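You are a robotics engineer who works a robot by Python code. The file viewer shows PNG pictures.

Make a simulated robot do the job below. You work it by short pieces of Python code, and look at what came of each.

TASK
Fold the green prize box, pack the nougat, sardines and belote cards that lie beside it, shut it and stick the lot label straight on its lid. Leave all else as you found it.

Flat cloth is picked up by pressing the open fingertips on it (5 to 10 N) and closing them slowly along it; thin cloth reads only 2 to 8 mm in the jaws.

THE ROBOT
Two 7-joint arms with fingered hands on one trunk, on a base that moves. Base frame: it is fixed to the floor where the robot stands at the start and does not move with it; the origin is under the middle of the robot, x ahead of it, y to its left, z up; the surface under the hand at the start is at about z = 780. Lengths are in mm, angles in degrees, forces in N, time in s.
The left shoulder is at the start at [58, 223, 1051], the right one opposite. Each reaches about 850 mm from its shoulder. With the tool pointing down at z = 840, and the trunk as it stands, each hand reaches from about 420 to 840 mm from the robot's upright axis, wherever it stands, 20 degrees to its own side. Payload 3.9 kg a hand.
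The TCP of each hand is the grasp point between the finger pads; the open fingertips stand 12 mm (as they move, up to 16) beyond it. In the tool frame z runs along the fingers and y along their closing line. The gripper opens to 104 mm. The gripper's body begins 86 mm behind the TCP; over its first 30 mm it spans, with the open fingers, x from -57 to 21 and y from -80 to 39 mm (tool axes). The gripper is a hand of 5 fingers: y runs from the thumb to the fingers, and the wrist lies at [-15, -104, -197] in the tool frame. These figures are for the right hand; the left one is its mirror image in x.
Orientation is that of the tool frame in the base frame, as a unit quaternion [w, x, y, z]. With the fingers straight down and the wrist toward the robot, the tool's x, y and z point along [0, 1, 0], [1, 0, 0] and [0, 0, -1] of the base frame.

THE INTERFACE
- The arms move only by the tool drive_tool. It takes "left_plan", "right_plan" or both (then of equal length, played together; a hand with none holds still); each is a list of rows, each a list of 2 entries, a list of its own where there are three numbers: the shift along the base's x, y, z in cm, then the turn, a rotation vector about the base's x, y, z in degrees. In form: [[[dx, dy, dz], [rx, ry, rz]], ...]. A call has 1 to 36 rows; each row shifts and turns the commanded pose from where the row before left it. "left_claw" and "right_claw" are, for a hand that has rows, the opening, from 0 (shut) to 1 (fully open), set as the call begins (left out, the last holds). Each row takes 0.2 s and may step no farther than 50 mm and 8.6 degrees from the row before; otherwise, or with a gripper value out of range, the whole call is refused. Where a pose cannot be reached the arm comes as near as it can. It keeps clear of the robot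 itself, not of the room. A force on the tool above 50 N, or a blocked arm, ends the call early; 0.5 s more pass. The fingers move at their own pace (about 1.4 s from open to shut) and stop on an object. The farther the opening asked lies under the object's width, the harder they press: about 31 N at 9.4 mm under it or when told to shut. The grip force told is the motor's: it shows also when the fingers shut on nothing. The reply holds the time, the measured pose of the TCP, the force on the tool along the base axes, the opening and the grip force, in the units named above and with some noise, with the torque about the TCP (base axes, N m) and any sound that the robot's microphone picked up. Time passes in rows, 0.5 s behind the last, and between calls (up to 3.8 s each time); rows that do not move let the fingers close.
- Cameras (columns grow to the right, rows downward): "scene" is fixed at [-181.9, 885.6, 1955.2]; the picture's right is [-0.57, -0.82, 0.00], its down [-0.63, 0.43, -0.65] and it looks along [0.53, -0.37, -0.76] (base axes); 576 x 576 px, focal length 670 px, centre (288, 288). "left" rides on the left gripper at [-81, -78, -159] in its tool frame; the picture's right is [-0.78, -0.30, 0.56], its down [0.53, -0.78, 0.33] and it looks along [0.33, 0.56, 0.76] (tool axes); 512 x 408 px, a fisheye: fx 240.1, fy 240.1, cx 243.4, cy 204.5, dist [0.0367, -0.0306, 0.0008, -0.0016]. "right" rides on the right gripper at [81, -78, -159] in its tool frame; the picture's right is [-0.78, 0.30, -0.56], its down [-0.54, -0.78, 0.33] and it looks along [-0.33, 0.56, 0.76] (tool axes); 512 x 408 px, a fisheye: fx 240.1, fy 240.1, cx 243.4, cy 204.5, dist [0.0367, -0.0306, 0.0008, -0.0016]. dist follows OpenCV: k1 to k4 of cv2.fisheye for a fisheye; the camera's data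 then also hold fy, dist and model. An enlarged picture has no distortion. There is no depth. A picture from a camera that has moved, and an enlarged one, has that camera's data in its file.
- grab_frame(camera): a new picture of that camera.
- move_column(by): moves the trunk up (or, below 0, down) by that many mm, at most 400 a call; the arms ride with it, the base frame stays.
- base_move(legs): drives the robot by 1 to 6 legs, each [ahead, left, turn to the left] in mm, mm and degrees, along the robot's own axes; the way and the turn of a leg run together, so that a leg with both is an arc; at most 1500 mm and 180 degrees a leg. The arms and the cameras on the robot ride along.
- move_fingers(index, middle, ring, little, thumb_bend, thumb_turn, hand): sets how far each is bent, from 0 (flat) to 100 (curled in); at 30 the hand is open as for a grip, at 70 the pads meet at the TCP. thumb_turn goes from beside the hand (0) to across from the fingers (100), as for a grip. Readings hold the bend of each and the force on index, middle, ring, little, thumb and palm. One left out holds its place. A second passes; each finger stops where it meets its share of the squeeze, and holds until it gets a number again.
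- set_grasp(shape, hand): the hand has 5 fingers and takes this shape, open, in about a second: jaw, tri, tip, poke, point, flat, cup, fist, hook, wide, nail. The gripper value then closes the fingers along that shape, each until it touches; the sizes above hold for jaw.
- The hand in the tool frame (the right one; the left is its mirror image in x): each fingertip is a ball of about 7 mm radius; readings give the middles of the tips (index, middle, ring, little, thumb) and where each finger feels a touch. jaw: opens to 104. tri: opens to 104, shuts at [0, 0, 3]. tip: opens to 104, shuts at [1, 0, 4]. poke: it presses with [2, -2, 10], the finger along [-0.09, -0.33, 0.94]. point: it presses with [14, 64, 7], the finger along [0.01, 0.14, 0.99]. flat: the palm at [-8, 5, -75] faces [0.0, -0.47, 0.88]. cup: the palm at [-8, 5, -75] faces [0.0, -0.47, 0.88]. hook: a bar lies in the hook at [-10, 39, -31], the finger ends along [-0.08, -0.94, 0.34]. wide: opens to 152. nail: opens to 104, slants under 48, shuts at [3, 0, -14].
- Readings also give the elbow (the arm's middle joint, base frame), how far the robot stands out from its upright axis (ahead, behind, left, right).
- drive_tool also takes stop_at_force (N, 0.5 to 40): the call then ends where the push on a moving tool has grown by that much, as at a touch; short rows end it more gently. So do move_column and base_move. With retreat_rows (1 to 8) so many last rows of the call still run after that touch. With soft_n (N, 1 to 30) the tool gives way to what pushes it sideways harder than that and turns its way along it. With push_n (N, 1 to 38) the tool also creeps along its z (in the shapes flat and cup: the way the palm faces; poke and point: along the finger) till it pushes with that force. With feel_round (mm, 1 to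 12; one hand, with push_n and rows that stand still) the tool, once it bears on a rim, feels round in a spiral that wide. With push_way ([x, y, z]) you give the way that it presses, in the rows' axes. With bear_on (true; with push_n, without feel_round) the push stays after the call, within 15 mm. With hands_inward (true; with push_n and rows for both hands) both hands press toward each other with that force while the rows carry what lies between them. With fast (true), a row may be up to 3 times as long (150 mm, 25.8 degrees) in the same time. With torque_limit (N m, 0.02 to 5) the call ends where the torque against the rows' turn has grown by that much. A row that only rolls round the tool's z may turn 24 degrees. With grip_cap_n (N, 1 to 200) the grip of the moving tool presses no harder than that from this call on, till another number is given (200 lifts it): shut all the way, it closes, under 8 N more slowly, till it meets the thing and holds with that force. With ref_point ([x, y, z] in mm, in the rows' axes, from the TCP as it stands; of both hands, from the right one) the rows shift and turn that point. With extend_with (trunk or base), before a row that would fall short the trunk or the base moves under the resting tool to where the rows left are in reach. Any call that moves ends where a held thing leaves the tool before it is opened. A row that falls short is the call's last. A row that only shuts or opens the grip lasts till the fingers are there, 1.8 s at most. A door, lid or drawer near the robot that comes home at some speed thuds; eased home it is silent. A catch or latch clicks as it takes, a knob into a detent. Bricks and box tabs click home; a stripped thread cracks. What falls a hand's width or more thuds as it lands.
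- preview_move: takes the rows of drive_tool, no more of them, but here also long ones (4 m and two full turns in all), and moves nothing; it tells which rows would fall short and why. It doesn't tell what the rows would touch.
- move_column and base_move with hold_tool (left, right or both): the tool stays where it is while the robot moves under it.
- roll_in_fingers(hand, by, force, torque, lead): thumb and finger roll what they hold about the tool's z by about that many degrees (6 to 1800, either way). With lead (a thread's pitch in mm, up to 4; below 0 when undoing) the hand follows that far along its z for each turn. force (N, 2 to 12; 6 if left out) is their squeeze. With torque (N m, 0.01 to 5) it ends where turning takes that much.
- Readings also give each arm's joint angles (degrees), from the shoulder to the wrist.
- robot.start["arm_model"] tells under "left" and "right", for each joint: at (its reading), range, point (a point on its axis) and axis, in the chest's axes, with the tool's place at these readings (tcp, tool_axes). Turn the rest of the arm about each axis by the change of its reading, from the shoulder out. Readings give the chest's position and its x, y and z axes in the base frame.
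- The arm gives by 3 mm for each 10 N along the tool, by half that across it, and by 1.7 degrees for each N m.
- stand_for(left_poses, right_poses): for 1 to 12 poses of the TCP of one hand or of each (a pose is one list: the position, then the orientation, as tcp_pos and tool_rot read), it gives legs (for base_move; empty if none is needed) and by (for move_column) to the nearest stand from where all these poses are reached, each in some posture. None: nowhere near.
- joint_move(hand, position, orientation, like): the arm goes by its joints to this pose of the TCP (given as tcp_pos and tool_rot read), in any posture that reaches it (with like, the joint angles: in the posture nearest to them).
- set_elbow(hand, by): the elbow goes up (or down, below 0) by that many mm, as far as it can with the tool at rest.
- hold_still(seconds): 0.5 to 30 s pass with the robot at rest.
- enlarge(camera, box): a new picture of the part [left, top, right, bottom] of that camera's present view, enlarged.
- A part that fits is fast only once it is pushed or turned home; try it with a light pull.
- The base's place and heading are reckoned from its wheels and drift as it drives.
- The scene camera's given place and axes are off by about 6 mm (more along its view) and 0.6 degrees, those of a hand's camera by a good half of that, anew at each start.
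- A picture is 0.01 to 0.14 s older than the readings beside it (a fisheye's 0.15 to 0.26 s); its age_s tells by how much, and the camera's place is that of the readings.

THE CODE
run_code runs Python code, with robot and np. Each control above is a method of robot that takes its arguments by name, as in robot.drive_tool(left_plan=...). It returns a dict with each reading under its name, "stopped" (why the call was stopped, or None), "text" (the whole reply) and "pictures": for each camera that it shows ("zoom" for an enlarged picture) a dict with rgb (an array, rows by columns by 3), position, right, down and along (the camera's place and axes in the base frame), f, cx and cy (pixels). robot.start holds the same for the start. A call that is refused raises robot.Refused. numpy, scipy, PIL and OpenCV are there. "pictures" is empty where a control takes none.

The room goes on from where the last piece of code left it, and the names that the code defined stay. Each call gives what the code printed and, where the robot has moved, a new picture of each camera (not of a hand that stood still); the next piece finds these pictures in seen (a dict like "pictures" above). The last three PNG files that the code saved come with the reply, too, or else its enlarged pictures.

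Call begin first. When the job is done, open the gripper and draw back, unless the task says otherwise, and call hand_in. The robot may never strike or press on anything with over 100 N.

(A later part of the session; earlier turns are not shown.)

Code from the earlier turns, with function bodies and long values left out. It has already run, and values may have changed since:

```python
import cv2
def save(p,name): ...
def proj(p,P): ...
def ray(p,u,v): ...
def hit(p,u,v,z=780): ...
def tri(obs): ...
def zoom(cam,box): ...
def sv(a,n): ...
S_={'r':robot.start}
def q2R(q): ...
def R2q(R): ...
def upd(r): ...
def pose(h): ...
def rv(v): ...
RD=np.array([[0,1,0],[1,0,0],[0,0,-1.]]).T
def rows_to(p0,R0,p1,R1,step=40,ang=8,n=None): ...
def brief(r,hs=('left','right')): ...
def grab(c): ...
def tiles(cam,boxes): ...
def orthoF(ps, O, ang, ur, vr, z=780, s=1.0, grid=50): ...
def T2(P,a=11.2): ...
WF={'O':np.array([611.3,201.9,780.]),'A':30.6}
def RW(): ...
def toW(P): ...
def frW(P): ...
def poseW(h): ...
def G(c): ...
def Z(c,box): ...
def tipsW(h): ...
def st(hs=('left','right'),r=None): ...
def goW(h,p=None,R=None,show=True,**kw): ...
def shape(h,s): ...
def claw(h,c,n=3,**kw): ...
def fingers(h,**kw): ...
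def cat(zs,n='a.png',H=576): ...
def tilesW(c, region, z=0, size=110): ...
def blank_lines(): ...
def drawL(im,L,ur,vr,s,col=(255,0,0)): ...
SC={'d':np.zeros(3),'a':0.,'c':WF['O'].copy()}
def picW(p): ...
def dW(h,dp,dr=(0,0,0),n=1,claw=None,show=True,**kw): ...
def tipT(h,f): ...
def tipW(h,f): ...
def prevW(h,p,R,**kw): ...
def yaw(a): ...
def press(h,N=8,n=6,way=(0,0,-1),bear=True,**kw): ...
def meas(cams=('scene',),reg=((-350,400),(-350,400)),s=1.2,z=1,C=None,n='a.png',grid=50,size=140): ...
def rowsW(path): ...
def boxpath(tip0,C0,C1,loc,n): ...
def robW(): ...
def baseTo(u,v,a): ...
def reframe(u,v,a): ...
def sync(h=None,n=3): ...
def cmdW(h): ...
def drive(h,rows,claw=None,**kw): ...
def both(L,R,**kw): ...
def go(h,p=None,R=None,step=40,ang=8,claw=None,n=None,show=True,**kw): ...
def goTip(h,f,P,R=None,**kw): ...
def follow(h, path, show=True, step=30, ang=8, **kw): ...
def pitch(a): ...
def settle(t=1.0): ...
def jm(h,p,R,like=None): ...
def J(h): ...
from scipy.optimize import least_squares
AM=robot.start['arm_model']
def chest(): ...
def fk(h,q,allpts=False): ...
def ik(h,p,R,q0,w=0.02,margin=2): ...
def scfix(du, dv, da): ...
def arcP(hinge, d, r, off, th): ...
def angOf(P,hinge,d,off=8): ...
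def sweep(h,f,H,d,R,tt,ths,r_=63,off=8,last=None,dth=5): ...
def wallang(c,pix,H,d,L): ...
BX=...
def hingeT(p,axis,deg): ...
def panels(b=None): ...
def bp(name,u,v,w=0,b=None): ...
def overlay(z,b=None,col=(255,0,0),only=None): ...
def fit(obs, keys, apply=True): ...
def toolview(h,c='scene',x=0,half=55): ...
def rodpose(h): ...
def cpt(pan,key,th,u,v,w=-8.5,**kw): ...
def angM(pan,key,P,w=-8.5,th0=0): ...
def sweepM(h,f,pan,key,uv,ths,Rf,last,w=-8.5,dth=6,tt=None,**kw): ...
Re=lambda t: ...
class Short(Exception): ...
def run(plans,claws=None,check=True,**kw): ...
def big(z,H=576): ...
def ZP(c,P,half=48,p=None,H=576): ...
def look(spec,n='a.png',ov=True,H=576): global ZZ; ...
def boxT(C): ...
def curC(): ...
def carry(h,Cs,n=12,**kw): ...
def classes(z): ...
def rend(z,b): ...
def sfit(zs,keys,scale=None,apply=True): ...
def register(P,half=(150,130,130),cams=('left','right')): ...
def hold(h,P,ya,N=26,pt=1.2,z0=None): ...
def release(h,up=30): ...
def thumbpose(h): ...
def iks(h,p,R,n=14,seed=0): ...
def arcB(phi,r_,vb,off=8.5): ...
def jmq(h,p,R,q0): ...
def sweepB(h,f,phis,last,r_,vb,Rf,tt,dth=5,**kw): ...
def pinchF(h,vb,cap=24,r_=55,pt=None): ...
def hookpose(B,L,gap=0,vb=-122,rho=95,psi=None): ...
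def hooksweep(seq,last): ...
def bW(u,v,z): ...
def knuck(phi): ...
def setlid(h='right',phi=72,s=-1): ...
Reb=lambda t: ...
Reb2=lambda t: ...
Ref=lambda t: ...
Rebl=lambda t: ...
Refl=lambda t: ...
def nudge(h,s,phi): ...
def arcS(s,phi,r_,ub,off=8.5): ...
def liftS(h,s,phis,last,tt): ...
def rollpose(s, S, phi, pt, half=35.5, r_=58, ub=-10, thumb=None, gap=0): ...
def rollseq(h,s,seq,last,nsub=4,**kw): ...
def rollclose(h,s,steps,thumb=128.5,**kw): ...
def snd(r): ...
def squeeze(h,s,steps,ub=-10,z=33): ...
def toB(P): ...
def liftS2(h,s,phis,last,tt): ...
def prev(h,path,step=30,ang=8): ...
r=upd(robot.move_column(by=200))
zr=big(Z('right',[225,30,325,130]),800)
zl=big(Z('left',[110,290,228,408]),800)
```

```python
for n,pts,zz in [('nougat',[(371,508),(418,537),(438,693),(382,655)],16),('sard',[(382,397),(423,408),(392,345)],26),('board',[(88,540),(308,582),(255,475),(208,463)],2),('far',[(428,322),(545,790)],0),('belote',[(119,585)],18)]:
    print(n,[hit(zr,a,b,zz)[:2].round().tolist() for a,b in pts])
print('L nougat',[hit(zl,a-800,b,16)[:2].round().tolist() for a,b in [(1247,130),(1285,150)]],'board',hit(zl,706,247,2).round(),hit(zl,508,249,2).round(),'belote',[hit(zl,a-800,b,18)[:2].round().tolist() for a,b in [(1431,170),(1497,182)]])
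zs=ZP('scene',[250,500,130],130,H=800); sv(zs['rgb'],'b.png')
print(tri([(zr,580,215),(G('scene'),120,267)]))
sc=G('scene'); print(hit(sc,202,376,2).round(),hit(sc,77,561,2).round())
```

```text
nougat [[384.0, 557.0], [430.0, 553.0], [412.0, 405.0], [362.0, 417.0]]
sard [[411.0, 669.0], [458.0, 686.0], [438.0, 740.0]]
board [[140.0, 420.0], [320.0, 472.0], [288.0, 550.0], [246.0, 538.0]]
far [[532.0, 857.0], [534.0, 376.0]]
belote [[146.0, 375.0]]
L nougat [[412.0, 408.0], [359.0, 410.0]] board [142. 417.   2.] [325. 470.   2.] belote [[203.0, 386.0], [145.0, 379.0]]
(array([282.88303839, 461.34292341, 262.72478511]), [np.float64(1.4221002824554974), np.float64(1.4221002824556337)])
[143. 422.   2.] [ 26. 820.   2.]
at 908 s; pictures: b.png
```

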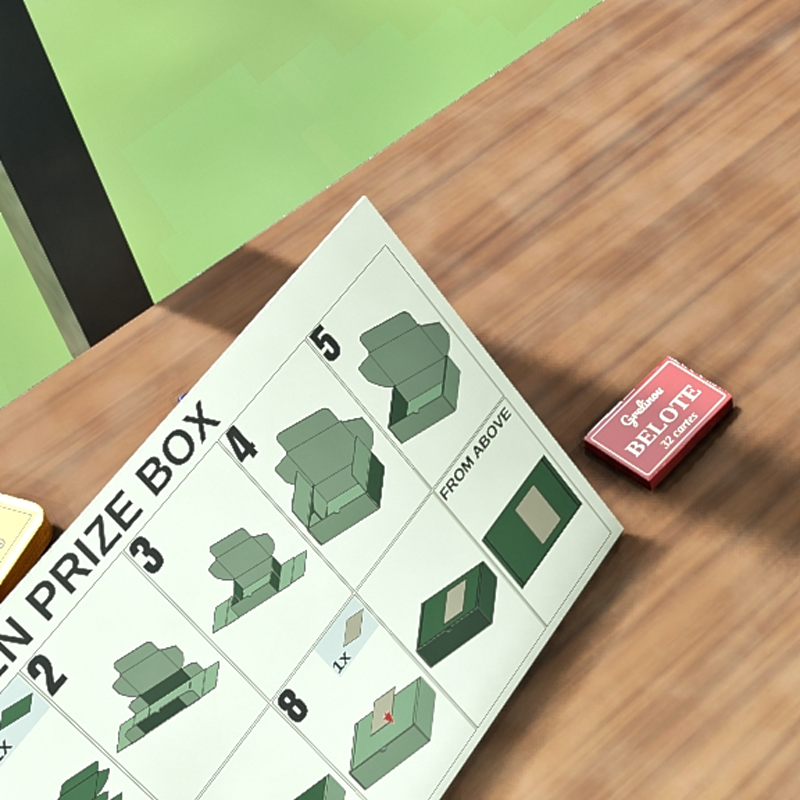

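```python
R=pitch(-45)@yaw(-85)@RD
print(prev('left',[([-150,240,330],R)]))
R2=pitch(-45)@yaw(85)@RD
print(prev('right',[([-150,-200,330],R2)]))
for a in (-20,-30):
    print(a,prev('left',[([-200,240,330],pitch(a)@yaw(-100)@RD)]))
P=fk('left',S_['r']['left_joint angles'],True)[2]; print(P.round()); print(np.linalg.norm(np.diff(P,axis=0),axis=1).round(), AM['left']['range'])
```

```text
ok
['right hand would fall short: row 7 (row 7: joint 6 at its end (1 is at the shoulder); short by 4.0 mm and 6.0 degrees; no clear posture reaches the last pose from here; it does with the base 100.0 mm ahead and 0.0 to the left; it does with the tool turned by [18.0, -19.0, -14.0] degrees about the base axes; with extend_with the robot looks for a place from which the rows are in reach)']
-20 ok
-30 ok
[[-634.  190.  476.]
 [-634.  259.  476.]
 [-563.  316.  440.]
 [-382.  439.  367.]
 [-303.  405.  416.]
 [-165.  310.  535.]
 [-148.  282.  491.]]
[ 70.  98. 230.  99. 206.  55.] [[-66.0, 170.0], [-23.0, 147.0], [-147.0, 147.0], [2.0, 144.0], [-164.0, 164.0], [-115.0, 115.0], [-172.0, 172.0]]
at 908 s; pictures: scene
```

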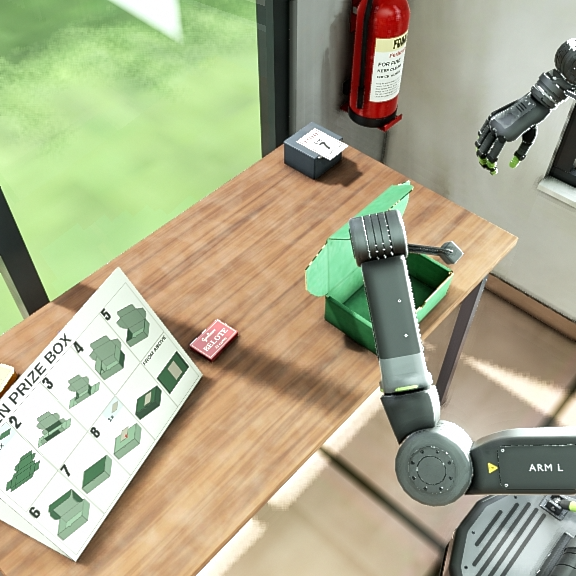

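```python
goW('left',[-200,330,340],pitch(-40)@yaw(-95)@RD); J('left')
pl=G('left'); 
# draw reference rings around robot axis
im=cv2.resize(pl['rgb'],None,fx=2,fy=2,interpolation=cv2.INTER_CUBIC); c=robW()
for rad,zz,col in [(300,-780,(255,0,0)),(150,0,(0,255,255)),(250,0,(0,0,255))]:
    pts=proj(pl,np.array([[c[0]+rad*np.cos(t),c[1]+rad*np.sin(t),zz] for t in np.linspace(0,2*np.pi,60)]))
    cv2.polylines(im,[(pts*2).astype(np.int32)],False,col,1)
pts=proj(pl,np.array([[c[0],c[1],zz] for zz in np.linspace(-780,500,30)])); cv2.polylines(im,[(pts*2).astype(np.int32)],False,(255,255,0),1)
sv(im,'b.png')
```

```text
t=911.3 stop=None
  l p=[-200.5, 327.5, 341.6] rot=[-33.0, 30.5, -90.6] F=[0.2, -0.7, -0.1] op=31.2 ff=[0.0, 0.0, 0.0, 0.0, 0.0, 0.0]
  j left [100.0, 34.9, -118.1, 42.9, 156.3, -114.5, -70.5] elbow [-360.  432.  517.]
at 911 s; pictures: scene, left, b.png
```

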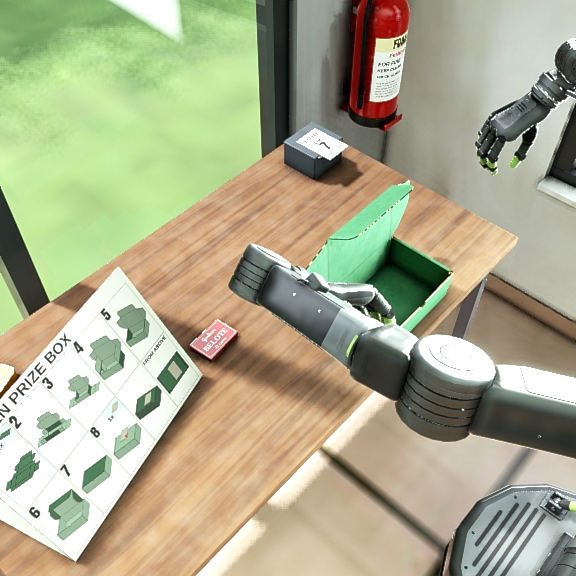

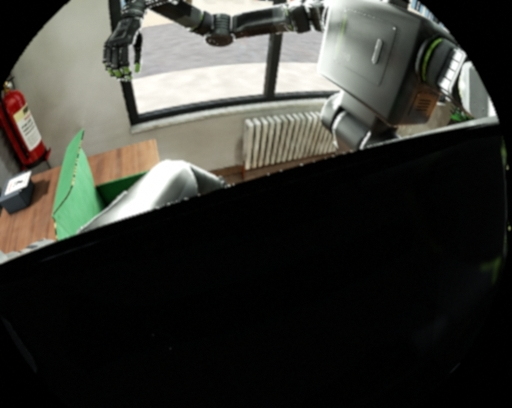

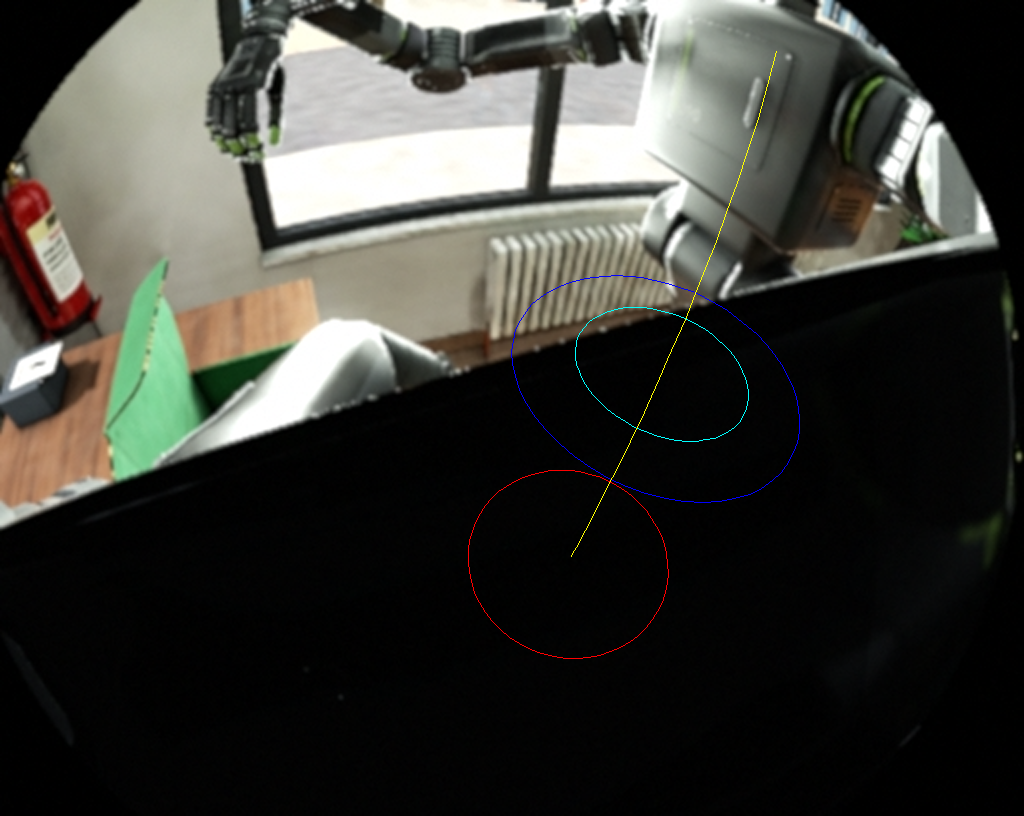

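```python
goW('left',[-200,330,300],pitch(-20)@yaw(-78)@RD); J('left')
def rings(pl,specs,k=2):
    im=cv2.resize(pl['rgb'],None,fx=k,fy=k,interpolation=cv2.INTER_CUBIC); c=robW()
    for rad,zz,col in specs:
        pts=proj(pl,np.array([[c[0]+rad*np.cos(t),c[1]+rad*np.sin(t),zz] for t in np.linspace(0,2*np.pi,60)]))
        cv2.polylines(im,[(pts*k).astype(np.int32)],False,col,1)
    pts=proj(pl,np.array([[c[0],c[1],zz] for zz in np.linspace(-780,500,30)])); cv2.polylines(im,[(pts*k).astype(np.int32)],False,(255,255,0),1)
    return im
sv(rings(G('left'),[(300,-780,(255,0,0)),(300,-550,(255,0,255)),(150,0,(0,255,255)),(250,0,(0,0,255))]),'b.png')
```

```text
t=912.7 stop=None
  l p=[-202.1, 329.1, 301.5] rot=[-14.1, 16.9, -77.1] F=[-0.8, 0.2, -0.2] op=31.2 ff=[0.0, 0.0, 0.0, 0.0, 0.0, 0.0]
  j left [107.2, 53.6, -115.3, 75.7, 140.9, -81.0, -58.7] elbow [-431.  512.  529.]
at 913 s; pictures: scene, left, b.png
```

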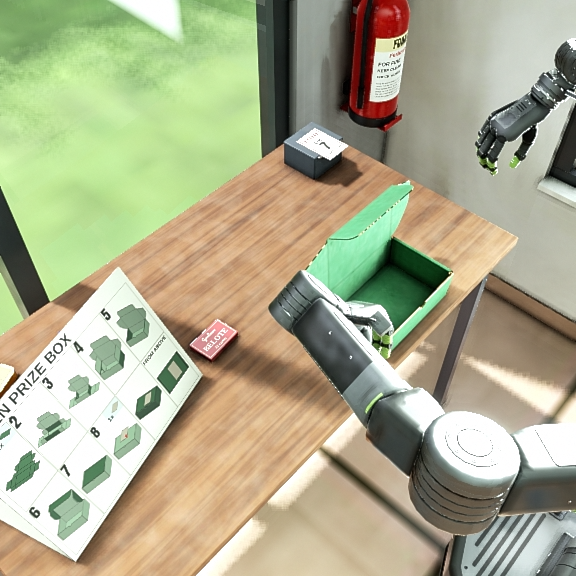

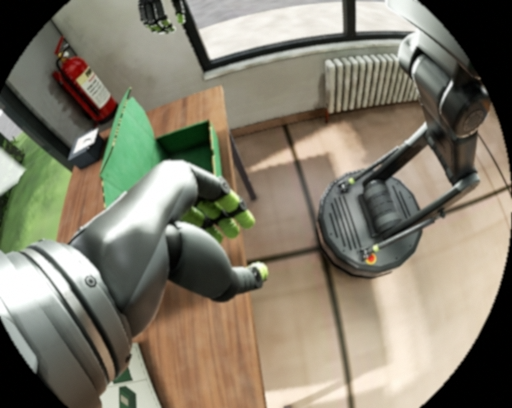

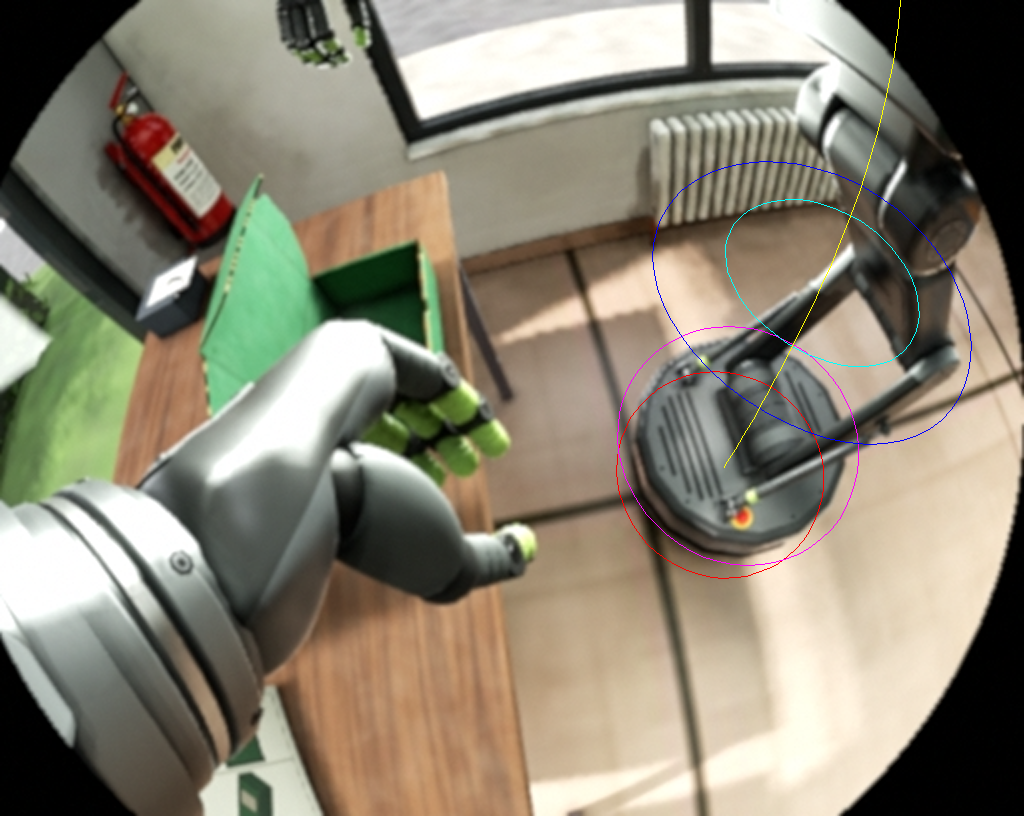

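```python
goW('left',[-200,300,330],yaw(-20)@RD); J('left')
r=upd(robot.set_elbow(hand='left',by=-120)); J('left')
goW('right',[-330,-150,130],yaw(55)@pitch(25)@RD); J('right')
pr=G('right'); im=cv2.resize(pr['rgb'],None,fx=2.5,fy=2.5,interpolation=cv2.INTER_CUBIC)
for u in (-132,-50):
    for v in range(0,1700,200):
        q=proj(pr,np.array([[u,v,-780.]]))[0]*2.5; cv2.drawMarker(im,(int(q[0]),int(q[1])),(255,0,0),cv2.MARKER_CROSS,8,1)
        if u==-132: cv2.putText(im,str(v),(int(q[0])-50,int(q[1])),0,0.5,(255,0,0),1)
sv(im[:700,:900],'b.png')
```

```text
t=914.8 stop=None
  l p=[-203.2, 298.1, 331.0] rot=[0.0, 0.0, -20.0] F=[0.6, 0.4, 0.2] op=31.2 ff=[0.0, 0.0, 0.0, 0.0, 0.0, 0.1]
  j left [128.1, 67.4, -124.6, 119.6, 82.2, -52.3, 35.0] elbow [-516.  556.  552.]
  j left [66.6, 66.5, -51.9, 119.5, 72.1, -76.2, 28.8] elbow [-498.  555.  432.]
t=919.9 stop=None
  r p=[-331.8, -148.3, 131.4] rot=[12.2, -23.2, 53.9] F=[-0.4, 0.3, 0.0] op=32.1 ff=[0.1, 0.0, 0.0, 0.1, 0.0, 0.0]
  j right [-19.8, 61.5, -12.0, 126.1, 86.4, -25.5, -43.6] elbow [-670. -475.  320.]
at 920 s; pictures: scene, right, left, b.png
```

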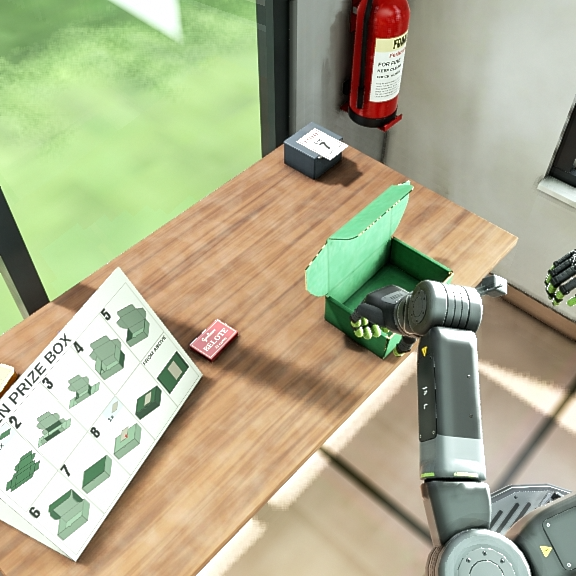

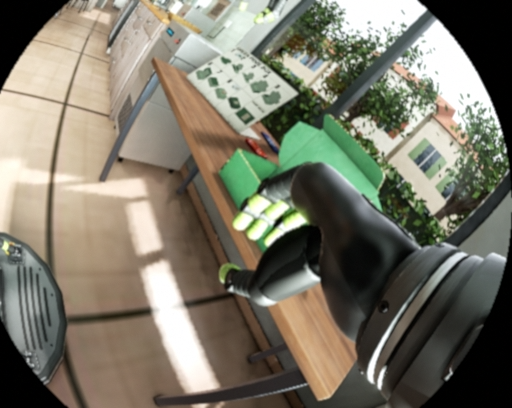

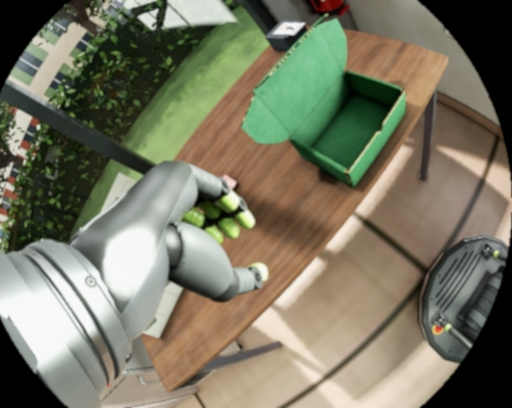

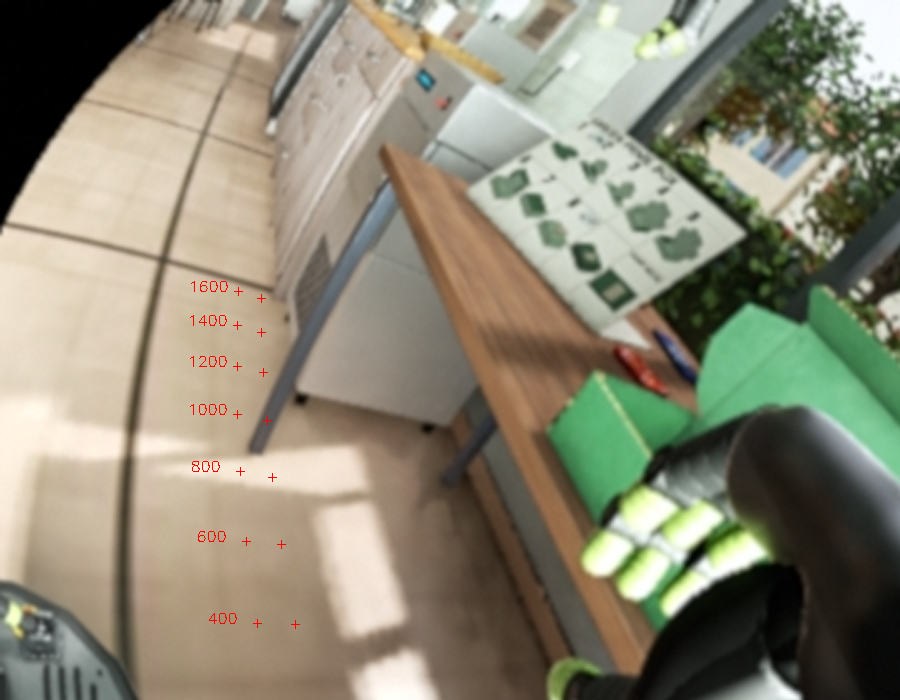

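```python
BD=dict(A=np.array([142,420,2.]),B=np.array([26,820,2.]),C=np.array([283,461,263.]))
def dboard(P):
    e1=BD['B']-BD['A']; e2=BD['C']-BD['A']; l1,l2=np.linalg.norm(e1),np.linalg.norm(e2); e1=e1/l1; e2=e2/l2
    Q=np.atleast_2d(P)-BD['A']; a=np.clip(Q@e1,0,l1); b=np.clip(Q@e2,0,l2)
    return np.linalg.norm(Q-a[:,None]*e1-b[:,None]*e2,axis=1)
def balls(h,q):
    P,R,p=fk(h,q,True); m=-1 if h=='left' else 1; out=[]
    for t in np.linspace(0,1,8): out.append(('upper',p[1]*(1-t)+p[3]*t,58))
    for t in np.linspace(0,1,14): out.append(('fore',p[3]*(1-t)+p[5]*t,46))
    out.append(('wrist',p[5],60))
    for t in np.linspace(0,1,5): out.append(('hand',p[5]*(1-t)+(P+R@np.array([-17*m,0,-70]))*t,46))
    out.append(('cam',P+R@np.array([81*m,-78,-159]),32))
    return out
def clr(h,q=None):
    q=S_['r'][h+'_joint angles'] if q is None else q
    b=balls(h,q); d=dboard(np.array([x[1] for x in b]))-np.array([x[2] for x in b]); i=int(np.argmin(d))
    return round(float(d[i]),1),b[i][0]
_chest=chest
def vchest(u,v,a,low=0):
    # low: 0 (raised, as now) .. 1 (as before)
    ah=-29+45*low; zc=476-202*low; R=yaw(a)@rv([0,10*low,0])
    return lambda:(frW(np.array([u,v,zc])+yaw(a)@[ah,0,0]),RW()@R)
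def scan(h,p,R,n=20):
    out=iks(h,p,R,n=n); res=[]
    for m,q,el in out: res.append((clr(h,q),round(m),q.round().astype(int).tolist(),el.round().astype(int).tolist()))
    res.sort(key=lambda t:-t[0][0]); return res
try:
    for stand in [(-360,520,-60,0),(-340,520,-75,0),(-360,620,-60,0),(-340,450,-60,0)]:
        chest=vchest(*stand)
        for pt in (0,-8):
            res=scan('left',[420,725,15],yaw(20)@pitch(pt)@RD,n=14)
            print(stand,pt,len(res),res[:2])
finally: chest=_chest
```

```text
(-360, 520, -60, 0) 0 14 [((9.6, 'fore'), 20, [66, 86, -127, 65, 51, -25, 108], [135, 758, 449]), ((9.4, 'fore'), 24, [62, 86, -123, 65, 51, -25, 108], [135, 760, 448])]
(-360, 520, -60, 0) -8 14 [((27.1, 'fore'), 22, [64, 84, -125, 57, 86, -23, 74], [138, 751, 444]), ((27.0, 'fore'), 23, [64, 84, -124, 57, 86, -23, 74], [138, 751, 444])]
(-340, 520, -75, 0) 0 14 [((22.1, 'fore'), 4, [38, 96, -125, 73, 12, -16, 168], [188, 675, 485]), ((22.0, 'fore'), 4, [-22, 95, -74, 73, -3, -15, -168], [197, 645, 484])]
(-340, 520, -75, 0) -8 14 [((43.3, 'fore'), 26, [32, 95, -121, 67, 64, -2, 117], [190, 669, 482]), ((43.3, 'fore'), 16, [6, 95, -99, 67, -19, -1, -156], [193, 658, 482])]
(-360, 620, -60, 0) 0 14 [((14.6, 'fore'), 32, [64, 79, -115, 67, 50, -38, 108], [147, 823, 433]), ((14.2, 'fore'), 35, [61, 79, -112, 67, 50, -38, 107], [146, 825, 431])]
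(-360, 620, -60, 0) -8 14 [((37.2, 'fore'), 4, [83, 74, -143, 60, -100, 29, -90], [156, 796, 448]), ((33.1, 'fore'), 34, [63, 78, -113, 60, 72, -35, 87], [148, 819, 431])]
(-340, 450, -60, 0) 0 13 [((10.2, 'fore'), 52, [-2, 91, -68, 66, 41, -16, 120], [145, 712, 462]), ((10.1, 'fore'), 53, [16, 91, -85, 66, 41, -16, 119], [144, 713, 461])]
(-340, 450, -60, 0) -8 14 [((28.8, 'fore'), 11, [67, 89, -136, 58, 97, -14, 64], [147, 707, 456]), ((28.8, 'fore'), 9, [69, 89, -138, 58, 97, -14, 64], [147, 706, 456])]
at 920 s; pictures: none, as the robot has not moved
```

```python
def Rn(roll,ya=-8,pt=0): return yaw(ya)@rv([roll,0,0])@pitch(pt)@RD   # roll>0: wrist leans to the right
print((Rn(35)@np.array([15,-104,-197])).round())
try:
    for stand in [(-340,150,-60,0),(-340,250,-60,0),(-340,350,-75,0),(-340,520,-75,0),(-340,150,-60,0.5)]:
        chest=vchest(*stand)
        for roll in (30,42):
            res=scan('left',[392,450,11],Rn(roll),n=10)
            print(stand,roll,len(res),res[:1],res[-1:])
finally: chest=_chest
```

```text
[-117.  -85.  170.]
(-340, 150, -60, 0) 30 10 [((17.1, 'wrist'), 57, [16, 90, -87, 75, 19, -33, 103], [144, 413, 460])] [((12.0, 'fore'), 5, [146, 137, -142, 75, 11, -50, 25], [1, 470, 276])]
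(-340, 150, -60, 0) 42 10 [((48.8, 'wrist'), 61, [15, 86, -81, 75, 22, -48, 91], [146, 405, 437])] [((38.9, 'fore'), 4, [155, 143, -143, 75, -8, -55, 21], [-8, 436, 239])]
(-340, 250, -60, 0) 30 10 [((11.8, 'fore'), 17, [69, 85, -130, 80, 28, -46, 94], [158, 483, 448])] [((8.2, 'fore'), 61, [20, 86, -75, 80, 27, -48, 88], [149, 499, 437])]
(-340, 250, -60, 0) 42 10 [((37.7, 'fore'), 20, [65, 78, -127, 77, 30, -57, 89], [167, 453, 431])] [((28.1, 'fore'), 54, [21, 80, -73, 77, 24, -61, 80], [150, 485, 407])]
(-340, 350, -75, 0) 30 10 [((11.6, 'fore'), 56, [19, 91, -86, 85, 31, -49, 104], [196, 479, 464])] [((9.8, 'fore'), 4, [78, 92, -143, 85, 31, -50, 102], [194, 486, 461])]
(-340, 350, -75, 0) 42 10 [((38.3, 'fore'), 13, [66, 84, -134, 81, 37, -60, 97], [201, 446, 444])] [((31.2, 'fore'), 53, [17, 86, -80, 81, 34, -62, 93], [196, 467, 434])]
(-340, 520, -75, 0) 30 10 [((-11.1, 'fore'), 29, [66, 74, -118, 74, 45, -62, 91], [201, 557, 423])] [((-21.2, 'fore'), 46, [27, 74, -66, 74, 35, -69, 82], [191, 595, 385])]
(-340, 520, -75, 0) 42 10 [((9.5, 'fore'), 31, [63, 66, -116, 67, 47, -71, 84], [193, 522, 401])] [((-6.7, 'fore'), 36, [33, 67, -70, 67, 32, -79, 74], [184, 563, 358])]
(-340, 150, -60, 0.5) 30 10 [((17.0, 'wrist'), 38, [47, 109, -102, 91, 27, -36, 85], [111, 447, 434])] [((5.3, 'fore'), 17, [125, 130, -128, 91, 25, -56, 31], [13, 509, 264])]
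(-340, 150, -60, 0.5) 42 10 [((46.6, 'fore'), 43, [35, 104, -92, 92, 25, -49, 85], [132, 423, 425])] [((29.8, 'fore'), 15, [101, 114, -132, 92, 20, -58, 58], [74, 489, 347])]
at 920 s; pictures: none, as the robot has not moved
```

```python
goW('left',[-230,350,380],yaw(10)@RD,show=False)
goW('right',[-300,-180,250],yaw(55)@pitch(15)@RD,show=False)
baseTo(-642,37,-60); baseTo(-420,150,-60); sync(n=1); st(); J('left')
print(S_['r']['stands out'])
```

```text
None [-643.5   33.9  -62.4]
None [-416.7  153.8  -59.8]
t=929.0 stop=None
  l p=[57.3, -47.7, 380.9] rot=[-0.3, 0.0, -50.1] F=[-0.2, -0.2, 0.5] op=31.2 ff=[0.1, 0.0, 0.0, 0.1, 0.0, 0.0]
  r p=[-433.2, -250.5, 249.6] rot=[-0.5, -15.1, -5.1] F=[0.4, -0.3, -0.1] op=32.1 ff=[0.1, 0.0, 0.1, 0.1, 0.0, 0.0]
  j left [73.2, 69.6, -48.8, 125.2, 66.9, -95.2, 56.8] elbow [105. 300. 455.]
[474.0, 318.0, 600.0, 615.0]
at 929 s; pictures: scene, right, left
```

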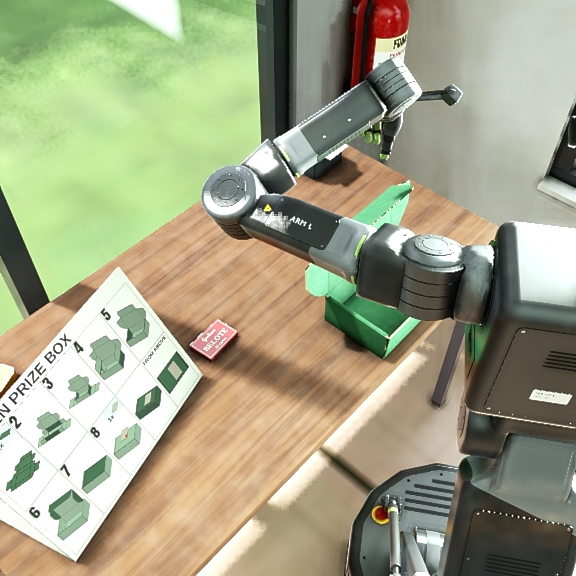

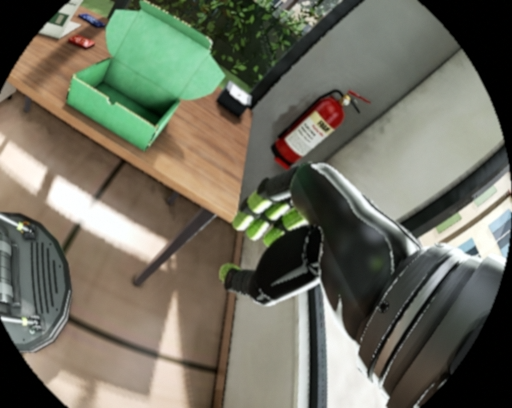

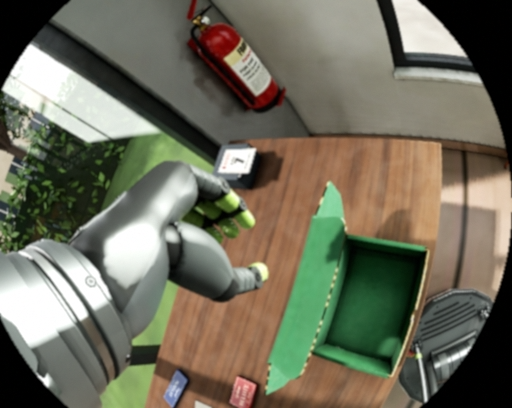

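```python
_M=rv([0,0,SC['a']]); SA=RW().T@_M; _p=np.array([-181.9,885.6,1955.2]); SB=toW(SC['c']+_M@(_p-SC['c'])+SC['d'])-SA@_p
def picW(p):
    q=dict(p); pos=np.array(p['position'])
    if abs(pos[2]-1955.2)<0.5:
        q['position']=SA@pos+SB
        for k in ('right','down','along'): q[k]=SA@p[k]
    else:
        q['position']=toW(pos)
        for k in ('right','down','along'): q[k]=RW().T@p[k]
    return q
def anchor(zs):
    b0={k:BX[k] for k in 'uva'}; sfit(zs,['u','v','a'],scale=(8,2))
    da=BX['a']-b0['a']; o=np.array([BX['u'],BX['v'],0])-yaw(da)@np.array([b0['u'],b0['v'],0])
    reframe(o[0],o[1],da); BX.update(b0); print('reframe',o.round(1),round(da,2),'robot',robW().round(1))
baseTo(-360,150,-60); sync(n=2)
goW('left',[60,130,340],yaw(-40)@RD,show=False); J('left'); print(clr('left'))
look([('scene',bW(0,0,80),110),('left',bW(0,0,100),130),('right',bW(0,0,100),100)],n='b.png',ov=True)
```

```text
None [-366.3  150.   -60. ]
Traceback (most recent call last):
  File "code12", line 27, in goW
    r=go(h,None if p is None else frW(p),None if R is None else RW()@R,show=False,**kw)
  File "code28", line 34, in go
    r=drive(h,rows[:36],claw,**kw); rows=rows[36:]
  File "code28", line 27, in drive
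    def drive(h,rows,claw=None,**kw): return run({h:rows},{h:claw},**kw)
                                             ~~~^^^^^^^^^^^^^^^^^^^^^^^^
  File "code41", line 7, in run
    if 'fall short' in t: raise Short(' | '.join(l for l in t.split('\n') if 'short' in l))
                          ^^^^^^^^^^^^^^^^^^^^^^^^^^^^^^^^^^^^^^^^^^^^^^^^^^^^^^^^^^^^^^^^^
Short: left hand would fall short: row 3, 4, 5 (row 3: joint 4 at its end (1 is at the shoulder); short by 7.0 mm and 0.0 degrees; the last pose is in reach with the trunk moved by -150.0 mm; with extend_with the robot looks for a place from which the rows are in reach)
at 932 s; pictures: scene, right, left
```

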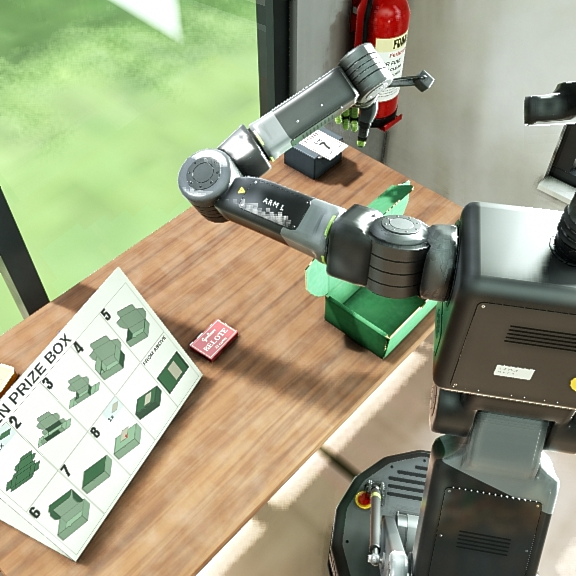

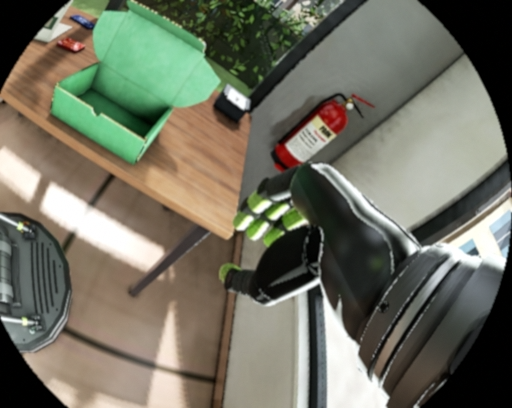

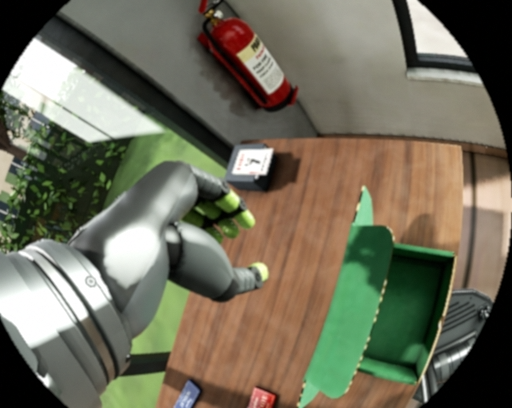

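```python
look([('left',bW(0,0,100),115),('right',bW(0,0,100),95)],n='a.png',ov=True)
anchor(ZZ)
look([('scene',bW(0,0,80),110),('left',bW(0,0,100),115),('right',bW(0,0,100),95)],n='b.png',ov=True)
```

```text
{'u': -25.8, 'v': -9.6, 'a': -0.7} miss 9476.0
reframe [  0.6 -25.5   0. ] -1.72 robot [-372.3  164.4  -58.3]
at 932 s; pictures: a.png, b.png
```

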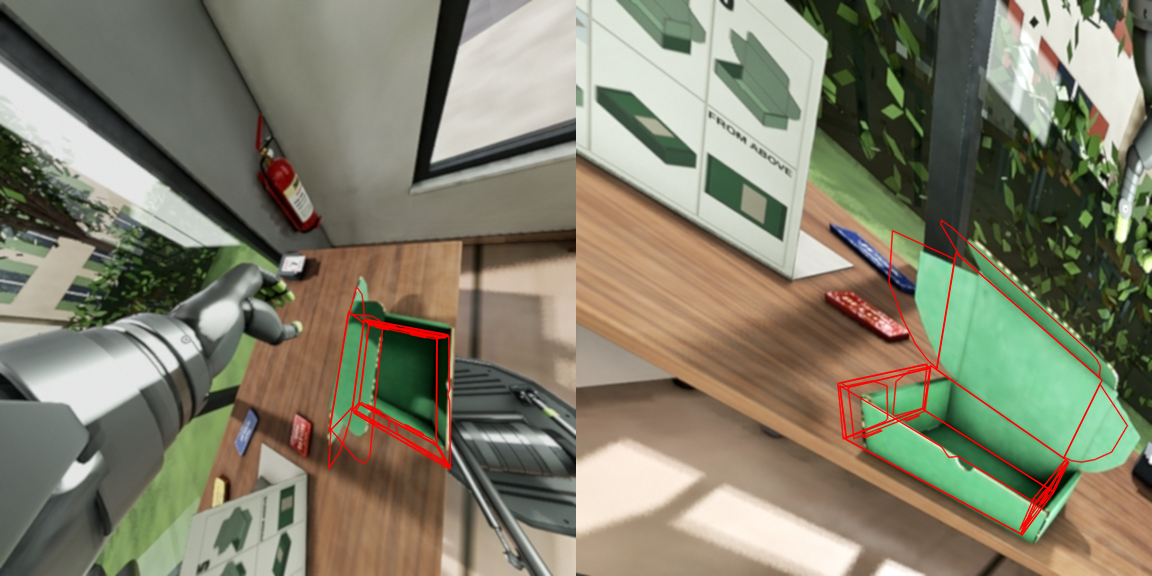

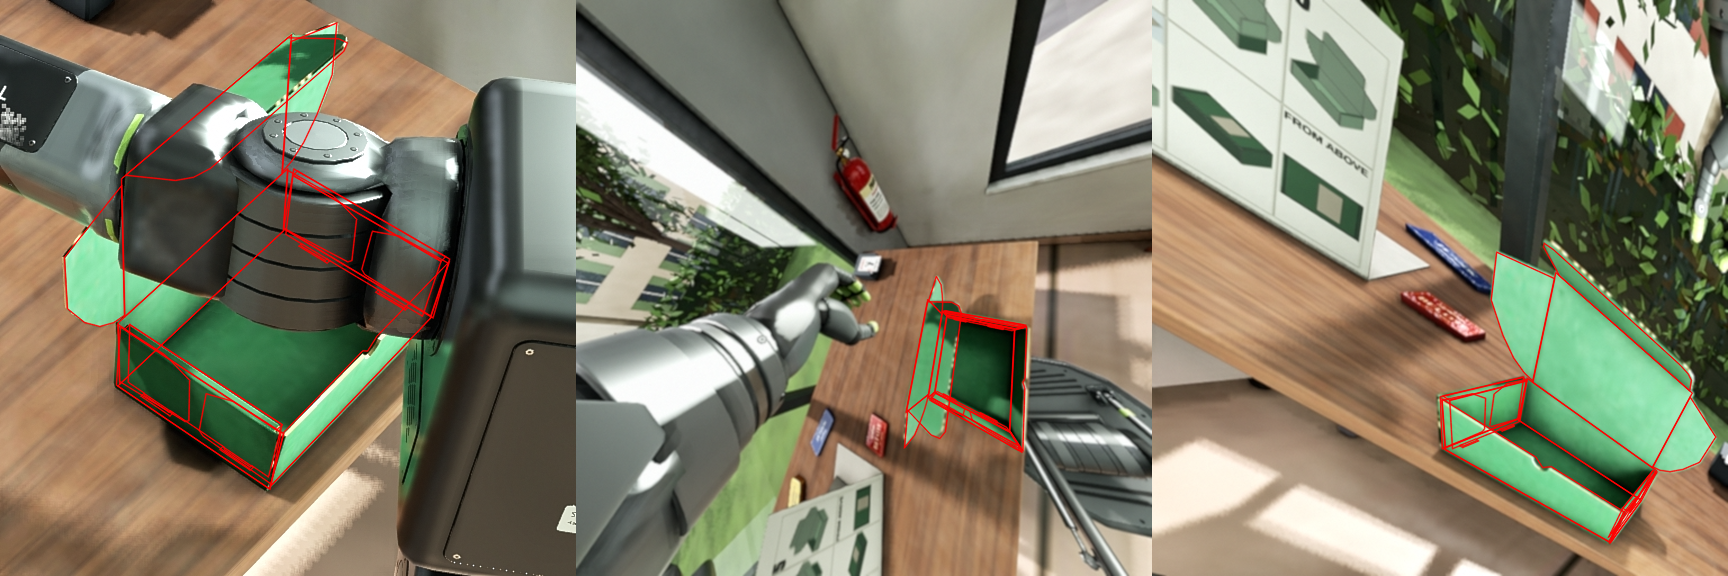

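```python
shape('left','tip')
goW('left',[300,80,330],yaw(-25)@RD,show=False); J('left'); print(clr('left'))
goW('left',[385,300,130],Rn(35),claw=0.7); J('left'); print(clr('left'), S_['r']['left_fingertips'])
look([('left',[397,483,10],55),('left',[420,720,10],40),('right',[397,483,10],25)],n='b.png',ov=False,H=640)
```

```text
j left [60.3, 87.8, -50.1, 106.2, 63.0, -76.9, 52.1] elbow [121. 420. 476.]
(211.2, 'upper')
t=936.5 stop=None
  l p=[384.8, 301.3, 130.3] rot=[34.8, -2.5, -7.8] F=[0.6, -0.5, -1.0] op=76.2 ff=[0.0, 0.0, 0.0, 0.1, 0.0, 0.0]
  j left [38.0, 87.8, -68.9, 89.2, 34.6, -69.4, 64.5] elbow [116. 426. 460.]
(156.1, 'fore') [[-0.1, 43.4, 3.9], [9.5, -4.2, -47.5], [25.3, -7.6, -54.7], [37.3, -8.2, -62.3], [0.4, -45.3, 2.7]]
at 937 s; pictures: scene, left, b.png
```

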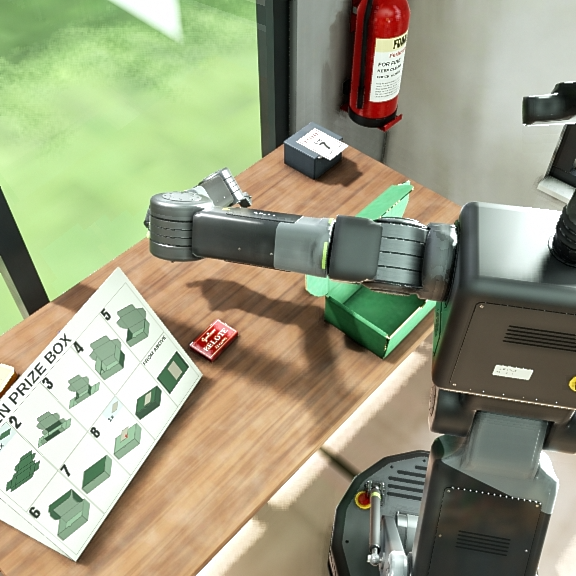

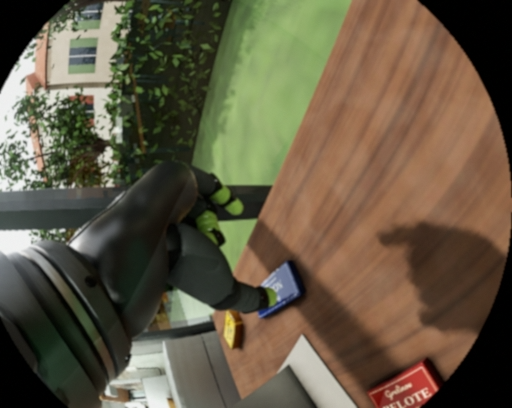

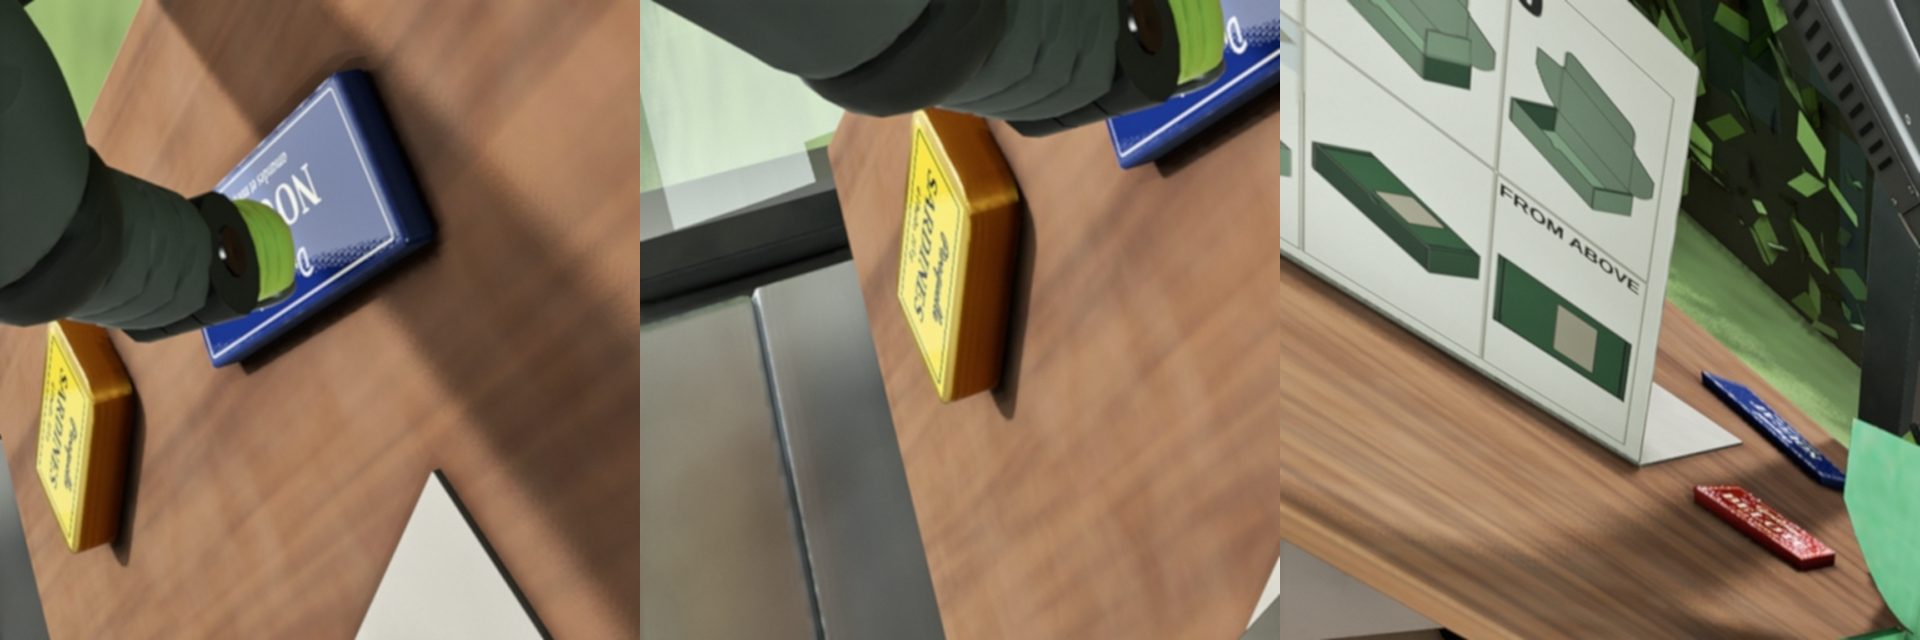

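```python
IT={}
def corner(it,sl,sw,top):
    # sl: +1 toward long-axis direction; sw: +1 toward the far side (right of the long axis)
    a=np.radians(it['a']); el=np.array([np.cos(a),np.sin(a),0]); ew=np.array([np.sin(a),-np.cos(a),0])
    return np.array([it['u'],it['v'],it.get('z',0)+top*it['H']])+sl*it['L']/2*el+sw*it['W']/2*ew
def cfit(n,obs,keys):
    it=IT[n]; x0=np.array([it[k] for k in keys],float)
    def f(x):
        b=dict(it); b.update(zip(keys,x)); o=[]
        for z,a,c,sl,sw,top in obs: o+=list(np.cross(corner(b,sl,sw,top)-z['position'],ray(z,a,c)))
        return np.r_[o,1e-2*(x-x0)]
    s=least_squares(f,x0); it.update(zip(keys,s.x.tolist())); print(n,{k:round(v,1) for k,v in it.items()},np.linalg.norm(s.fun[:3*len(obs)].reshape(-1,3),axis=1).round(1))
def ovI(z,names=None):
    im=np.ascontiguousarray(z['rgb']).copy()
    for n in names or IT:
        it=IT[n]; cs=[(1,1),(1,-1),(-1,-1),(-1,1)]
        for top in (0,1):
            q=proj(z,np.array([corner(it,a,b,top) for a,b in cs]))
            if np.abs(q).max()<1e4: cv2.polylines(im,[q.round().astype(np.int32)],True,(255,0,0) if top else (255,0,255),1)
    return im
IT['n']=dict(u=397,v=483,a=82,L=148,W=50,H=15); IT['s']=dict(u=420,v=725,a=110,L=105,W=60,H=28); IT['b']=dict(u=178,v=338,a=98,L=90,W=60,H=14)
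z0,z1,z2=ZZ
cfit('n',[(z0,405,243,-1,-1,1),(z0,333,74,-1,1,1),(z0,215,366,1,-1,1),(z0,434,238,-1,-1,0),(z0,366,73,-1,1,0),(z2,1702-1280,372,1,-1,1)],['u','v','a','L','W','H'])
cfit('s',[(z1,968-640,203,-1,-1,1),(z1,918-640,103,-1,1,1),(z1,944-640,407,1,-1,1),(z1,897-640,283,1,1,1),(z1,1020-640,196,-1,-1,0),(z1,997-640,392,1,-1,0)],['u','v','a','L','W','H'])
print(hit(z0,435,470,3))
cat([ovI(z) for z in ZZ],'b.png',640)
```

```text
n {'u': 414.3, 'v': 491.6, 'a': 80.9, 'L': 151.0, 'W': 52.4, 'H': 8.3} [1.2 1.6 2.1 0.6 2.  1.7]
s {'u': 435.5, 'v': 724.3, 'a': 115.1, 'L': 95.3, 'W': 55.6, 'H': 20.4} [1.9 1.3 1.  1.4 0.9 1.4]
[329.59087967 467.95726736   3.        ]
at 937 s; pictures: b.png
```

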